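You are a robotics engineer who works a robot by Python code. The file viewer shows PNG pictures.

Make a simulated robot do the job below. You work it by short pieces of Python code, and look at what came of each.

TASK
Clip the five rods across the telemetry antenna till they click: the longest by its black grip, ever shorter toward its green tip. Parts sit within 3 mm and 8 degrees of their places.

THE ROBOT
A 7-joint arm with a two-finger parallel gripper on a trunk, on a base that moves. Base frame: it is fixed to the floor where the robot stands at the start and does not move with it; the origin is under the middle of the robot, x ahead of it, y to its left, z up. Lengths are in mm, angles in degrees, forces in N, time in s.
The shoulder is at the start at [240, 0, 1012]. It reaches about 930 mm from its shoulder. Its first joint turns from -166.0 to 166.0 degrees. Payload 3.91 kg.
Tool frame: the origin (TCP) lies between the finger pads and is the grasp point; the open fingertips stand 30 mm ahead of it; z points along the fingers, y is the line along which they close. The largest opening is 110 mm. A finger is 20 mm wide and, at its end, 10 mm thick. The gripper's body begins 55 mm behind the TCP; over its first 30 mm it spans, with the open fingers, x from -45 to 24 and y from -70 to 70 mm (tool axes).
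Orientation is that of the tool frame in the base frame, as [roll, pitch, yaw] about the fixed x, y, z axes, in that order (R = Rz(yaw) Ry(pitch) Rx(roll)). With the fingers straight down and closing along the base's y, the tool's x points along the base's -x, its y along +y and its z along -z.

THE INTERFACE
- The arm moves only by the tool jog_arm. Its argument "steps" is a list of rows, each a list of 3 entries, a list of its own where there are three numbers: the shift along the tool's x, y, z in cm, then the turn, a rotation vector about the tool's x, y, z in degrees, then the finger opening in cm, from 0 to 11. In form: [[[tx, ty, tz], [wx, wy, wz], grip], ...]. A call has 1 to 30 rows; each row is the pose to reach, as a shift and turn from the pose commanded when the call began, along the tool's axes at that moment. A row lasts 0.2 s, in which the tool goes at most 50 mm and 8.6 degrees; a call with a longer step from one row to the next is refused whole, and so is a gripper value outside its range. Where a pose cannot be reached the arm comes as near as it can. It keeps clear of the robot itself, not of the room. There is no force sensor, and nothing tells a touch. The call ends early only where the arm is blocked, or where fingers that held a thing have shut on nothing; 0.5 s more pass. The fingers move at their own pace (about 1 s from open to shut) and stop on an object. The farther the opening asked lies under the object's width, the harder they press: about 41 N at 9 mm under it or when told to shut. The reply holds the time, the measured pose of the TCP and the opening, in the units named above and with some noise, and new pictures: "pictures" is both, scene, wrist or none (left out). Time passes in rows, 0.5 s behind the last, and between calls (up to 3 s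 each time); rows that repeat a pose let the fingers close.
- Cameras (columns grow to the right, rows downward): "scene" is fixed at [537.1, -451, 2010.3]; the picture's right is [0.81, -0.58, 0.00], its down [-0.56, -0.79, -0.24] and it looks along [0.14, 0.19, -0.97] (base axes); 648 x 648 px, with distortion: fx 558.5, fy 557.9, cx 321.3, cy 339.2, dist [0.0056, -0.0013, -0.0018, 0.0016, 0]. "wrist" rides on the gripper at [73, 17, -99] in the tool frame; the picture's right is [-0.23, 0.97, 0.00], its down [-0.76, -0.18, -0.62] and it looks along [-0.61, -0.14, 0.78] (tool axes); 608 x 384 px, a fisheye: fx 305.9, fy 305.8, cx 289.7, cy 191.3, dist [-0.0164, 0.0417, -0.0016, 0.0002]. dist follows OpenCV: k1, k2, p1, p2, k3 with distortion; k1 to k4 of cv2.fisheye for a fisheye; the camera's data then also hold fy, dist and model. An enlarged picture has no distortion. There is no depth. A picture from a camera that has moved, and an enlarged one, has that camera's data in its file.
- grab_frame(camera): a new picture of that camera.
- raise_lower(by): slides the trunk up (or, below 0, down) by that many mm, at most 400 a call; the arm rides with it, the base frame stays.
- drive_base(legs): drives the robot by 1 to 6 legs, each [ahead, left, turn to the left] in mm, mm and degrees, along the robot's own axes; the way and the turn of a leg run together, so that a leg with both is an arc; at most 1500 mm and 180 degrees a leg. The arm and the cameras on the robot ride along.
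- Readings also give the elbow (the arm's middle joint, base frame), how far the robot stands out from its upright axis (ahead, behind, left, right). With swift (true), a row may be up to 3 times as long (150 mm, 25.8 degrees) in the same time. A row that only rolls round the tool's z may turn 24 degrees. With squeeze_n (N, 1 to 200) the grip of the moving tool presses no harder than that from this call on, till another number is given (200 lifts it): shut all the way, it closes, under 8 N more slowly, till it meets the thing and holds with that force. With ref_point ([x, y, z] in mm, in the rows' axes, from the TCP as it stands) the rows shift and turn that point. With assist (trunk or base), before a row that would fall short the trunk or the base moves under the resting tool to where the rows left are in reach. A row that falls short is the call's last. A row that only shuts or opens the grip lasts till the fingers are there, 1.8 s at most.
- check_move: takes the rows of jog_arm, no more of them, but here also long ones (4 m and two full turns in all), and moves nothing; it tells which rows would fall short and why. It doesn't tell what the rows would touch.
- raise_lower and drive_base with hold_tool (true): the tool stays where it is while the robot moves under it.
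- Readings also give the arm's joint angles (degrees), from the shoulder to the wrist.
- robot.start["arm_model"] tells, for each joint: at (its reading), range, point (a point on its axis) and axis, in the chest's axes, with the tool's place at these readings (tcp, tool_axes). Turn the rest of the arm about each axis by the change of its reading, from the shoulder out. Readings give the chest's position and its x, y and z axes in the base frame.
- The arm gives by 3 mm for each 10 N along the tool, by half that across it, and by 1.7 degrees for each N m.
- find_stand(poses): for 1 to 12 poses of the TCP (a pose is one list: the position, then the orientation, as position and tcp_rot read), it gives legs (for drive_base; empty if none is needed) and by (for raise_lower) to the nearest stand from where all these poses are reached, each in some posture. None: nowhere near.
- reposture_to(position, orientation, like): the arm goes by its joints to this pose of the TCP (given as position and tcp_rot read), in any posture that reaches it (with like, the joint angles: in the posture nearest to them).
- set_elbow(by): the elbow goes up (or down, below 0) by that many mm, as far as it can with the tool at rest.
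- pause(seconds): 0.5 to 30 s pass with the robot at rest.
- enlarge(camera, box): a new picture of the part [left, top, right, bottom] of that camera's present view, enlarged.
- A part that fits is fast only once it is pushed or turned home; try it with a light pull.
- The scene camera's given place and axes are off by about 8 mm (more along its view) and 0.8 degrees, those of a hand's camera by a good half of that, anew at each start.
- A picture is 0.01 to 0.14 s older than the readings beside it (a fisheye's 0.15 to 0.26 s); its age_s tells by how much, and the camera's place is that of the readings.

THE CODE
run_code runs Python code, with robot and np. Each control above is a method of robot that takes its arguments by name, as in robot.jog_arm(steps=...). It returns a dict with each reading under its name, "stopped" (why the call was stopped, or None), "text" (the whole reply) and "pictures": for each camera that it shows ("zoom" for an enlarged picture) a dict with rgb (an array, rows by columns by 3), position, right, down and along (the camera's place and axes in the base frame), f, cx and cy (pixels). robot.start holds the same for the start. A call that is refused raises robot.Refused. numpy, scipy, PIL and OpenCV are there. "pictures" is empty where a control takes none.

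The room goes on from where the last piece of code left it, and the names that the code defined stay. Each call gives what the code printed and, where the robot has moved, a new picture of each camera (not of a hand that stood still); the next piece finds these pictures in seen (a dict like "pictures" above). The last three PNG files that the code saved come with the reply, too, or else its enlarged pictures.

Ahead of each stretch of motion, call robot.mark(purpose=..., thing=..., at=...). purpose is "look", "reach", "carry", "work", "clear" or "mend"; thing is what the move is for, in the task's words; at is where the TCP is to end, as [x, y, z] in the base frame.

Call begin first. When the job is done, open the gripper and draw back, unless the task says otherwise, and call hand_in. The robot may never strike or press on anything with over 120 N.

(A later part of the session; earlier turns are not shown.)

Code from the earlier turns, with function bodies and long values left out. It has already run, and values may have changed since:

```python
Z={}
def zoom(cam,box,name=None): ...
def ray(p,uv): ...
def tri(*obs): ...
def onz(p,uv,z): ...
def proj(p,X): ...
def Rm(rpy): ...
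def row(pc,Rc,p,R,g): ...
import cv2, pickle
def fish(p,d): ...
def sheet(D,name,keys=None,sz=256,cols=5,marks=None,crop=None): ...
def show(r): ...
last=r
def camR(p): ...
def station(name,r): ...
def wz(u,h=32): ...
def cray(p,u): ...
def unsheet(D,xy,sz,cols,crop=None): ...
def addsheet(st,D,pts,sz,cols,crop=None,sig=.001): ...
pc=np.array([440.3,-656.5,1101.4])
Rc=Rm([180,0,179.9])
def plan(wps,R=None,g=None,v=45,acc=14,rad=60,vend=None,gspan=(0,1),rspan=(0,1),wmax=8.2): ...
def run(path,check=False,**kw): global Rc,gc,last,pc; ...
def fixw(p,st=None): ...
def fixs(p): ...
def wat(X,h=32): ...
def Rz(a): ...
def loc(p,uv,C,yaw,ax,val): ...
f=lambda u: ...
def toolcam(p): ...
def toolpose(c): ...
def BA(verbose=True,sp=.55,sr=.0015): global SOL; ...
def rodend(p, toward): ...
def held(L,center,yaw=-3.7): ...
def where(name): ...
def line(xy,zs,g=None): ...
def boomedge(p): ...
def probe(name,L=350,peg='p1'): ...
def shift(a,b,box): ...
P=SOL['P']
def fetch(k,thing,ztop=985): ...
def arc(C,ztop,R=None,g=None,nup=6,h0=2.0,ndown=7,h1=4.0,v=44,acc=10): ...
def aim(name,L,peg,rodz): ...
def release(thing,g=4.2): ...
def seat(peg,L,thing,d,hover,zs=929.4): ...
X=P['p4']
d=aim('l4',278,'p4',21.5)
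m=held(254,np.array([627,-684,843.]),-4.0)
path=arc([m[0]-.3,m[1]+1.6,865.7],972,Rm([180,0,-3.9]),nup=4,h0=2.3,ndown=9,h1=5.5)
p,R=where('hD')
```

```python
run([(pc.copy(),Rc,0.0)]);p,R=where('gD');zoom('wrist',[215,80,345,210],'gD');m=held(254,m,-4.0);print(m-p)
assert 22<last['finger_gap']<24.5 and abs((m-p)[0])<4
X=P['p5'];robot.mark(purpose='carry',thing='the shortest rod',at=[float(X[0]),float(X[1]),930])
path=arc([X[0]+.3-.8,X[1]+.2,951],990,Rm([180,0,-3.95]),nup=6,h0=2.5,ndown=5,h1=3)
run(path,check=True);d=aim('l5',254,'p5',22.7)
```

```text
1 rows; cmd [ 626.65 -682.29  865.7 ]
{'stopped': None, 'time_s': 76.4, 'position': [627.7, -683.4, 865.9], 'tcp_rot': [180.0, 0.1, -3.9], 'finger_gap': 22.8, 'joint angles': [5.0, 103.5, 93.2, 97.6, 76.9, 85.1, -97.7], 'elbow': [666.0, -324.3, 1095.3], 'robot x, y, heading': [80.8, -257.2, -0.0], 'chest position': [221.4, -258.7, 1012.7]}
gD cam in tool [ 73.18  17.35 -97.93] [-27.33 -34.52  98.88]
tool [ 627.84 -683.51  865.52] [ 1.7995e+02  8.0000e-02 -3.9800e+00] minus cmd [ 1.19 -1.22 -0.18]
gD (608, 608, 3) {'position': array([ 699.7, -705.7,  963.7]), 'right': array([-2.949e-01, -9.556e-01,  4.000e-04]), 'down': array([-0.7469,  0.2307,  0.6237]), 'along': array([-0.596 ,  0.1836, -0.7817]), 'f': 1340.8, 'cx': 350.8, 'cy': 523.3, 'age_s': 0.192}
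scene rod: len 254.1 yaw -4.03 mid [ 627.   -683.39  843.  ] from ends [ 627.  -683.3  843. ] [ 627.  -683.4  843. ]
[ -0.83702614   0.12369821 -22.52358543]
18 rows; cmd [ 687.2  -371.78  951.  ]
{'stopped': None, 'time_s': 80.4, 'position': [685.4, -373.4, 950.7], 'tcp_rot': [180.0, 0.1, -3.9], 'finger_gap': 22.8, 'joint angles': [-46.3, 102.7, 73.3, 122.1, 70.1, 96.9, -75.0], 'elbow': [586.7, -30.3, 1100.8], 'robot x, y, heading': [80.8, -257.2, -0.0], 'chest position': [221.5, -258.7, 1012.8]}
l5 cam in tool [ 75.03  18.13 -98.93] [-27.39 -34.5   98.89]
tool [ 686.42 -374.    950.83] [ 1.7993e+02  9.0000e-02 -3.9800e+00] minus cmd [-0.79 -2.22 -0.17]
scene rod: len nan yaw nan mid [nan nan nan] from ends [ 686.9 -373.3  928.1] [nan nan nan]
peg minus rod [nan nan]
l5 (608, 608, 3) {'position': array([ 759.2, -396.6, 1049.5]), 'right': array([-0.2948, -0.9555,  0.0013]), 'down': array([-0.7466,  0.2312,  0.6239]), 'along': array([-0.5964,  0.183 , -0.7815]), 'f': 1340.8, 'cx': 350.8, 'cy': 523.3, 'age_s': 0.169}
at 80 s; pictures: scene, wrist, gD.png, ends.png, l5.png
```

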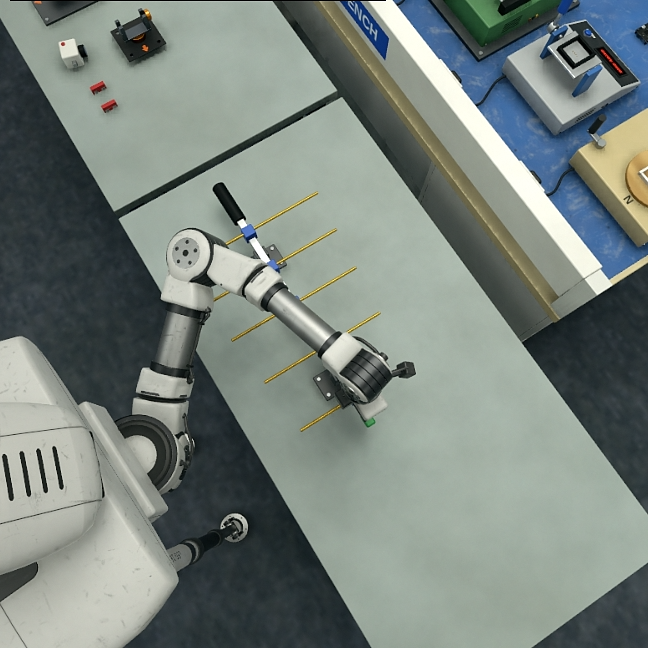

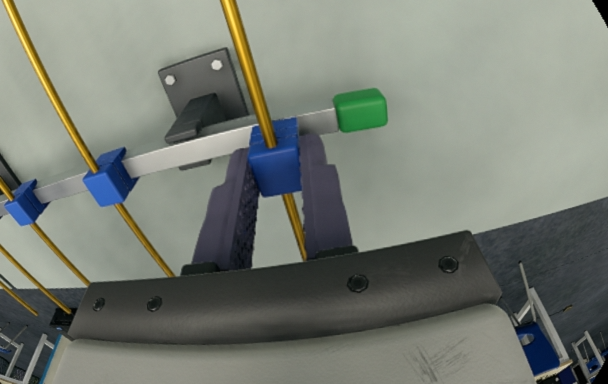

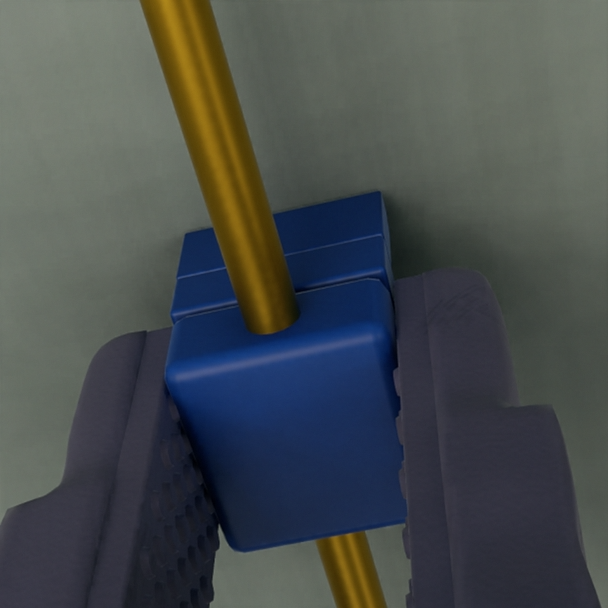

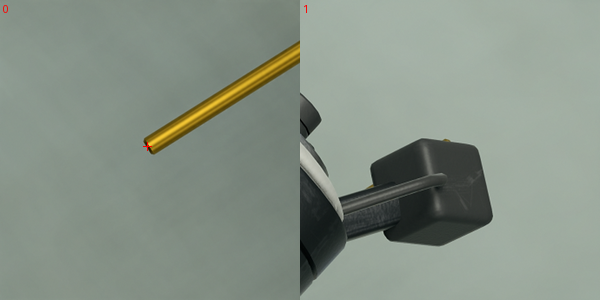

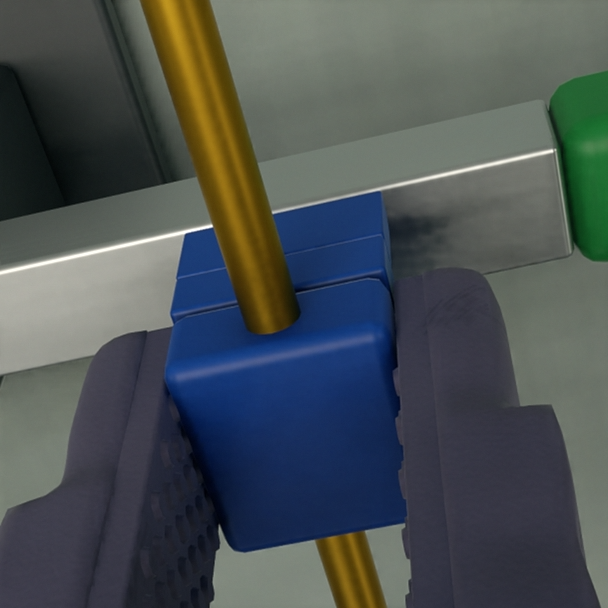

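```python
q=toolcam(Z['l5']);e=np.array([onz(q,u,57.8) for u in [(556,149),(573,254)]]);qs=fixs(Z['tip'])
e0=np.array([loc(qs,u,P['p5'],-3.97,2,-6) for u in [(421,503),(481,465)]]);print(e.round(2),e0.round(2))
dy=-(e[:,1].mean()+e0[:,1].mean()+.35);print('dy by hand camera',dy)
assert abs(dy-1.3)<1.2
seat('p5',254,'the shortest rod',np.array([.9,(dy+1.3)/2+.2]),'l5',930.2)
```

```text
[[ 8.19 33.21 57.8 ]
 [-6.49 33.45 57.8 ]] [[ -8.02 -34.79  -6.  ]
 [  7.56 -34.81  -6.  ]]
dy by hand camera 1.1187385155210108
6 rows; cmd [ 688.1  -370.67  920.7 ]
{'stopped': None, 'time_s': 81.7, 'position': [688.4, -371.6, 930.6], 'tcp_rot': [180.0, 0.0, -3.9], 'finger_gap': 22.8, 'joint angles': [-46.3, 100.5, 75.8, 123.3, 73.3, 95.8, -75.3], 'elbow': [590.7, -28.9, 1086.7], 'robot x, y, heading': [80.9, -257.2, -0.0], 'chest position': [219.8, -258.0, 1013.9]}
prp5 cam in tool [ 73.44  17.24 -97.1 ] [-27.45 -34.45  98.85]
tool [ 688.62 -371.78  929.82] [179.91   0.    -3.95] minus cmd [ 0.52 -1.11  9.12]
boom z in tool [34.02, 34.15]
scene rod: len nan yaw nan mid [nan nan nan] from ends [ 687.7 -372.2  907.8] [nan nan nan]
peg [ 687.7  -371.98  898.98]
3 rows; cmd [ 688.1  -370.67  931.78]
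{'stopped': None, 'time_s': 82.5, 'position': [688.4, -371.6, 930.6], 'tcp_rot': [180.0, 0.1, -3.9], 'finger_gap': 22.8, 'joint angles': [-46.5, 100.8, 75.5, 123.4, 72.9, 95.9, -75.3], 'elbow': [587.8, -28.3, 1085.9], 'robot x, y, heading': [80.8, -257.2, -0.0], 'chest position': [220.8, -258.3, 1013.7]}
pup5 cam in tool [ 73.58  17.32 -97.13] [-27.42 -34.48  98.84]
tool [ 688.69 -371.79  929.84] [ 1.7992e+02  1.0000e-01 -3.9600e+00] minus cmd [ 0.59 -1.12 -1.94]
boom z in tool [34.01, 34.11]
scene rod: len nan yaw nan mid [nan nan nan] from ends [ 687.8 -372.1  907.8] [nan nan nan]
at 83 s; pictures: scene, wrist, prp5.png, pup5.png, ends.png
```

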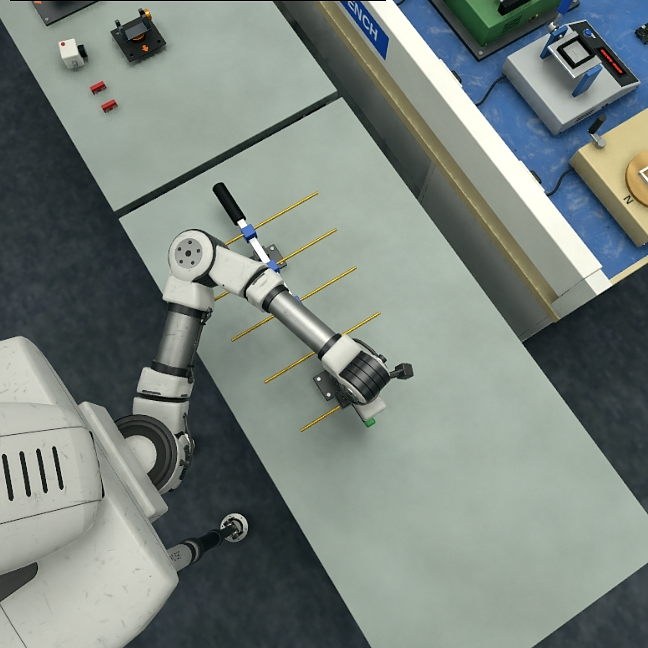

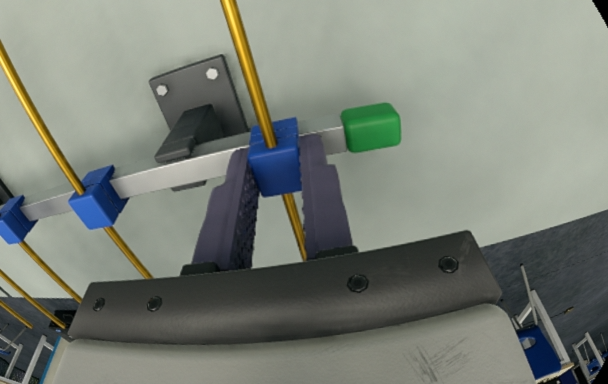

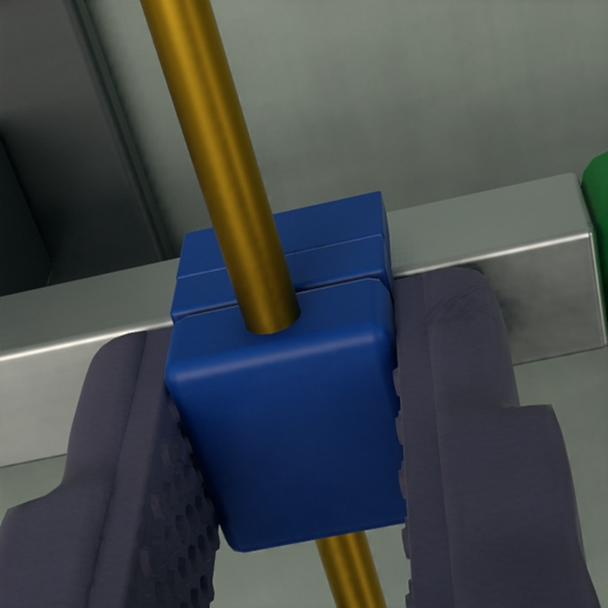

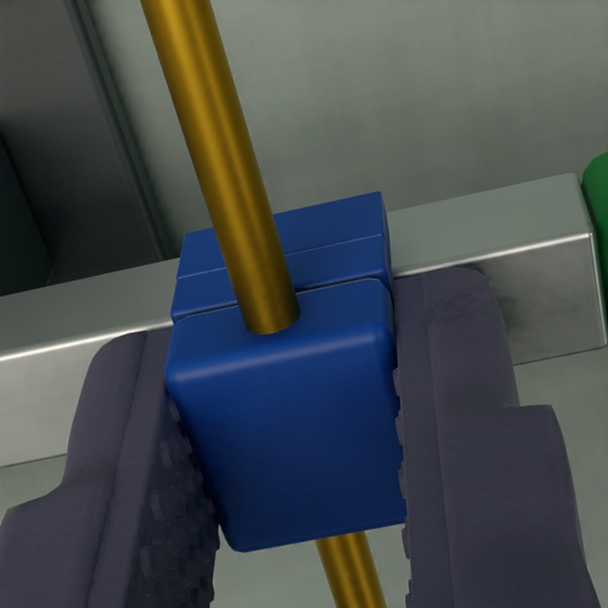

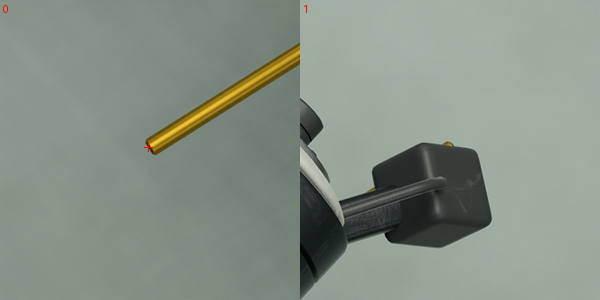

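```python
robot.mark(purpose='clear',thing='the shortest rod',at=[680,-410,1070])
run([(pc.copy(),Rc,4.6)]);p=probe('rel5',254,'p5')
path=plan([[pc[0],pc[1],1000],[680,-410,1070]],g=9.0,gspan=(.3,1),v=35,acc=10,rad=35)
run(path,check=True);p,R=where('end')
for k,L in zip(['p1','p2','p3','p4','p5'],[350,326,302,278,254]):
    print(k,P[k].round(1));held(L,np.array([*P[k][:2],907.8]),-3.97)
zoom('scene',[165,175,435,445],'fin');zoom('wrist',[0,20,300,260],'finw');
```

```text
1 rows; cmd [ 688.1  -370.67  931.78]
{'stopped': None, 'time_s': 83.5, 'position': [688.8, -373.2, 933.4], 'tcp_rot': [180.0, 0.0, -3.9], 'finger_gap': 45.9, 'joint angles': [-46.4, 100.9, 75.4, 123.3, 72.7, 96.0, -75.3], 'elbow': [585.7, -29.0, 1090.9], 'robot x, y, heading': [80.9, -257.2, -0.0], 'chest position': [220.6, -258.2, 1014.2]}
rel5 cam in tool [ 73.13  17.07 -96.8 ] [-27.52 -34.54  98.75]
tool [ 688.78 -373.28  932.54] [ 1.7993e+02  5.0000e-02 -3.9200e+00] minus cmd [ 0.68 -2.61  0.76]
boom z in tool [36.06, 36.19]
scene rod: len nan yaw nan mid [nan nan nan] from ends [ 687.8 -372.2  907.8] [nan nan nan]
8 rows; cmd [ 680. -410. 1070.]
{'stopped': None, 'time_s': 85.8, 'position': [681.1, -409.2, 1069.3], 'tcp_rot': [179.8, 0.0, -3.9], 'finger_gap': 91.2, 'joint angles': [-39.1, 112.3, 63.2, 110.0, 58.9, 105.1, -76.6], 'elbow': [594.4, -77.7, 1161.4], 'robot x, y, heading': [80.8, -257.2, -0.0], 'chest position': [220.9, -258.2, 1012.2]}
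end cam in tool [ 72.75  19.14 -98.33] [-27.39 -34.44  98.75]
tool [ 680.94 -410.31 1069.12] [ 1.7974e+02 -2.0000e-02 -3.9100e+00] minus cmd [ 0.94 -0.31 -0.88]
p1 [716.8  47.3 899. ]
scene rod: len nan yaw nan mid [nan nan nan] from ends [nan nan nan] [717.   46.9 907.8]
p2 [710.3 -47.6 899. ]
scene rod: len 281.0 yaw -3.73 mid [732.83 -49.93 907.8 ] from ends [755.2 -52.1 907.8] [710.4 -47.8 907.8]
p3 [ 704.  -142.5  899. ]
scene rod: len 302.2 yaw -4.09 mid [ 703.71 -142.75  907.8 ] from ends [ 703.6 -142.4  907.8] [ 703.8 -143.1  907.8]
p4 [ 696.3 -252.1  899. ]
scene rod: len 278.2 yaw -4.06 mid [ 696.1  -252.44  907.8 ] from ends [ 696.  -252.2  907.8] [ 696.2 -252.7  907.8]
p5 [ 687.7 -372.   899. ]
scene rod: len nan yaw nan mid [nan nan nan] from ends [ 687.8 -372.2  907.8] [nan nan nan]
fin (648, 648, 3) {'position': array([ 537.1, -451. , 2010.3]), 'right': array([ 0.8141, -0.5808,  0.    ]), 'down': array([-0.5644, -0.7911, -0.2358]), 'along': array([ 0.137 ,  0.192 , -0.9718]), 'f': 1339.2, 'cx': 375.4, 'cy': 393.4, 'age_s': 0.113}
finw (608, 608, 3) {'position': array([ 752.4, -432.9, 1167.7]), 'right': array([-0.2924, -0.9563,  0.004 ]), 'down': array([-0.7484,  0.2314,  0.6216]), 'along': array([-0.5953,  0.1788, -0.7834]), 'f': 381.8, 'cx': 593.3, 'cy': 417.0, 'age_s': 0.176}
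at 86 s; pictures: scene, wrist, ends.png, fin.png, finw.png
```

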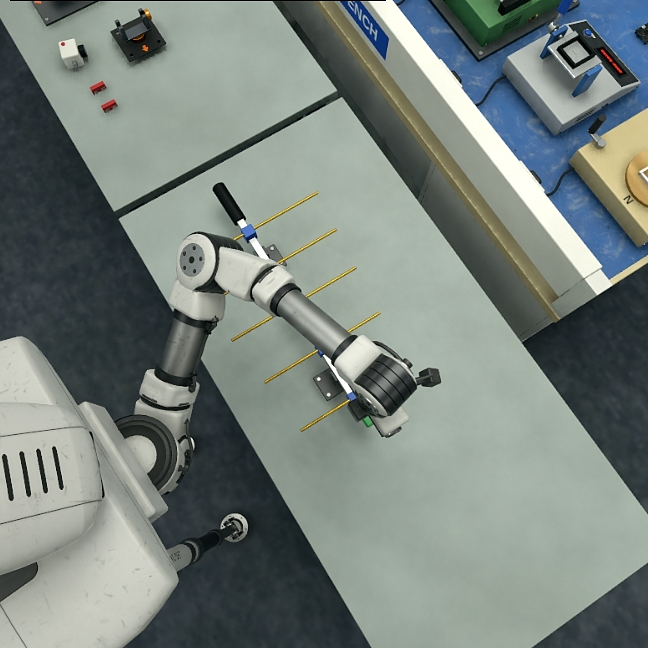

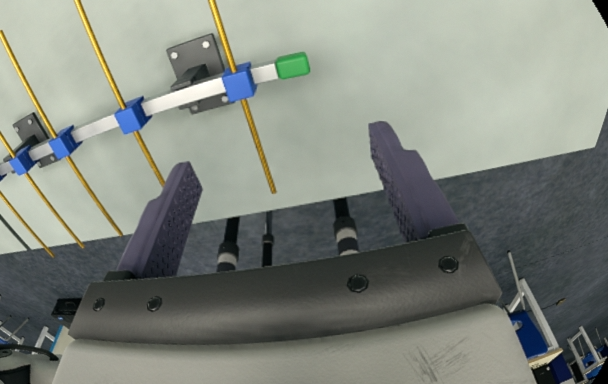

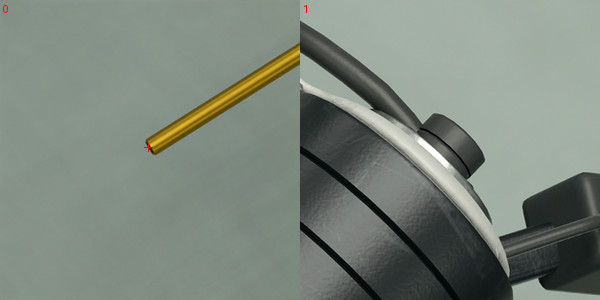

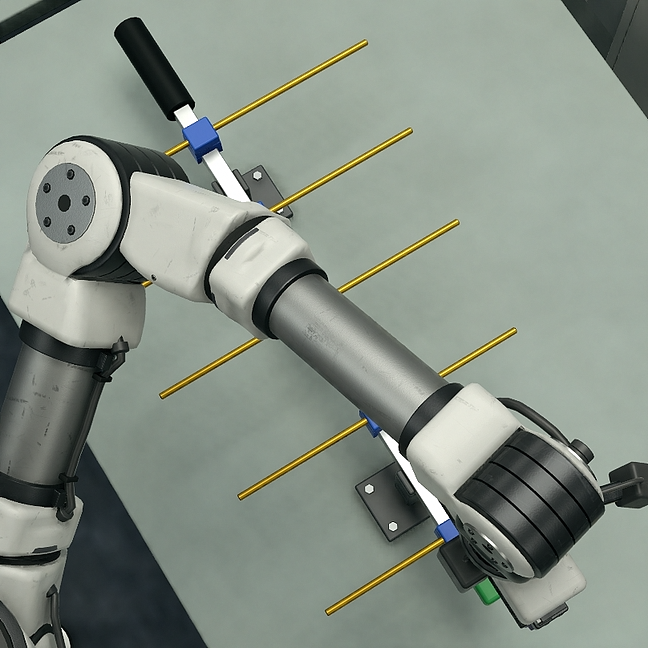

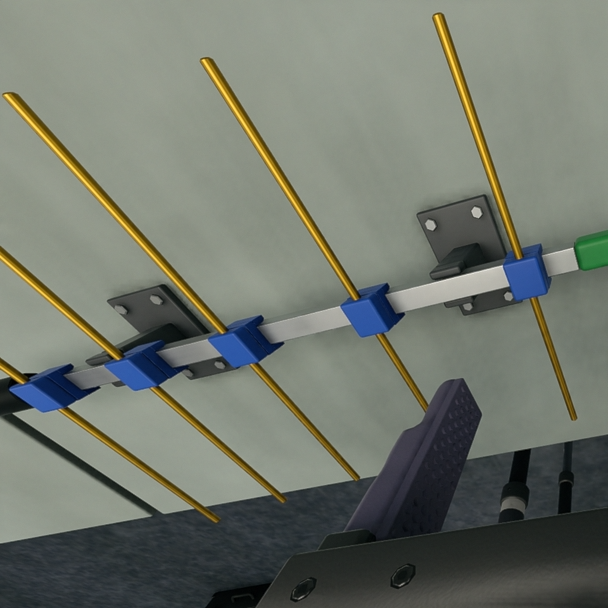

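```python
WF={k:wat([*P[k][:2],903],32) for k in ['p1','p2','p3','p4','p5']}
sheet(WF,'wf',sz=500,cols=3)
for k,L in zip(['p1','p2','p3','p5'],[350,326,302,254]):
    e=Rz(-3.97)[:,0]*L/2;X=np.array([*P[k][:2],907.8])-e;z=wat(X,32);q=fixw(z)
    im=z['rgb'].copy();u=proj(q,X);u2=proj(q,X+e*.6);mask=np.zeros(im.shape[:2],np.uint8);cv2.line(mask,tuple(map(int,u)),tuple(map(int,u2)),1,50);im[mask==0]=128
    uv=rodend(dict(rgb=im),u-u2);print(k,loc(q,uv,X,-3.97,1,0).round(1))
```

```text
p1 [-0.8  0.  -2.9]
p2 [-1.   0.  -2.8]
p3 [-1.1  0.  -2. ]
p5 [-3.1 -0.  -4.4]
at 86 s; pictures: wf.png
```

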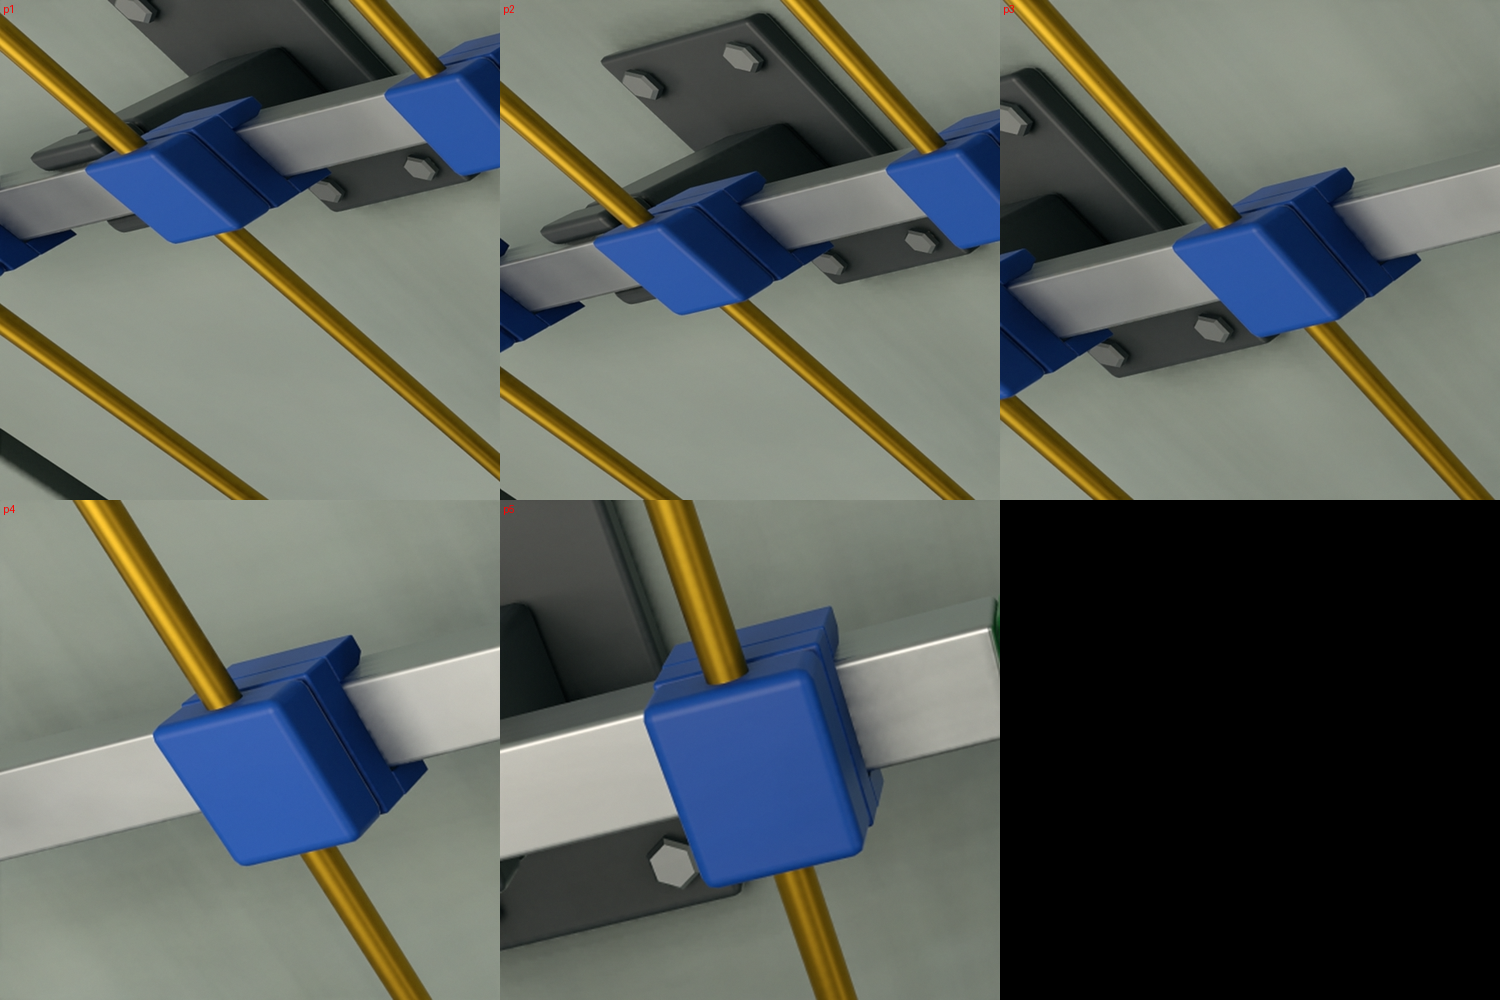

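Request:
hand_in()

```text
Handed in.
```

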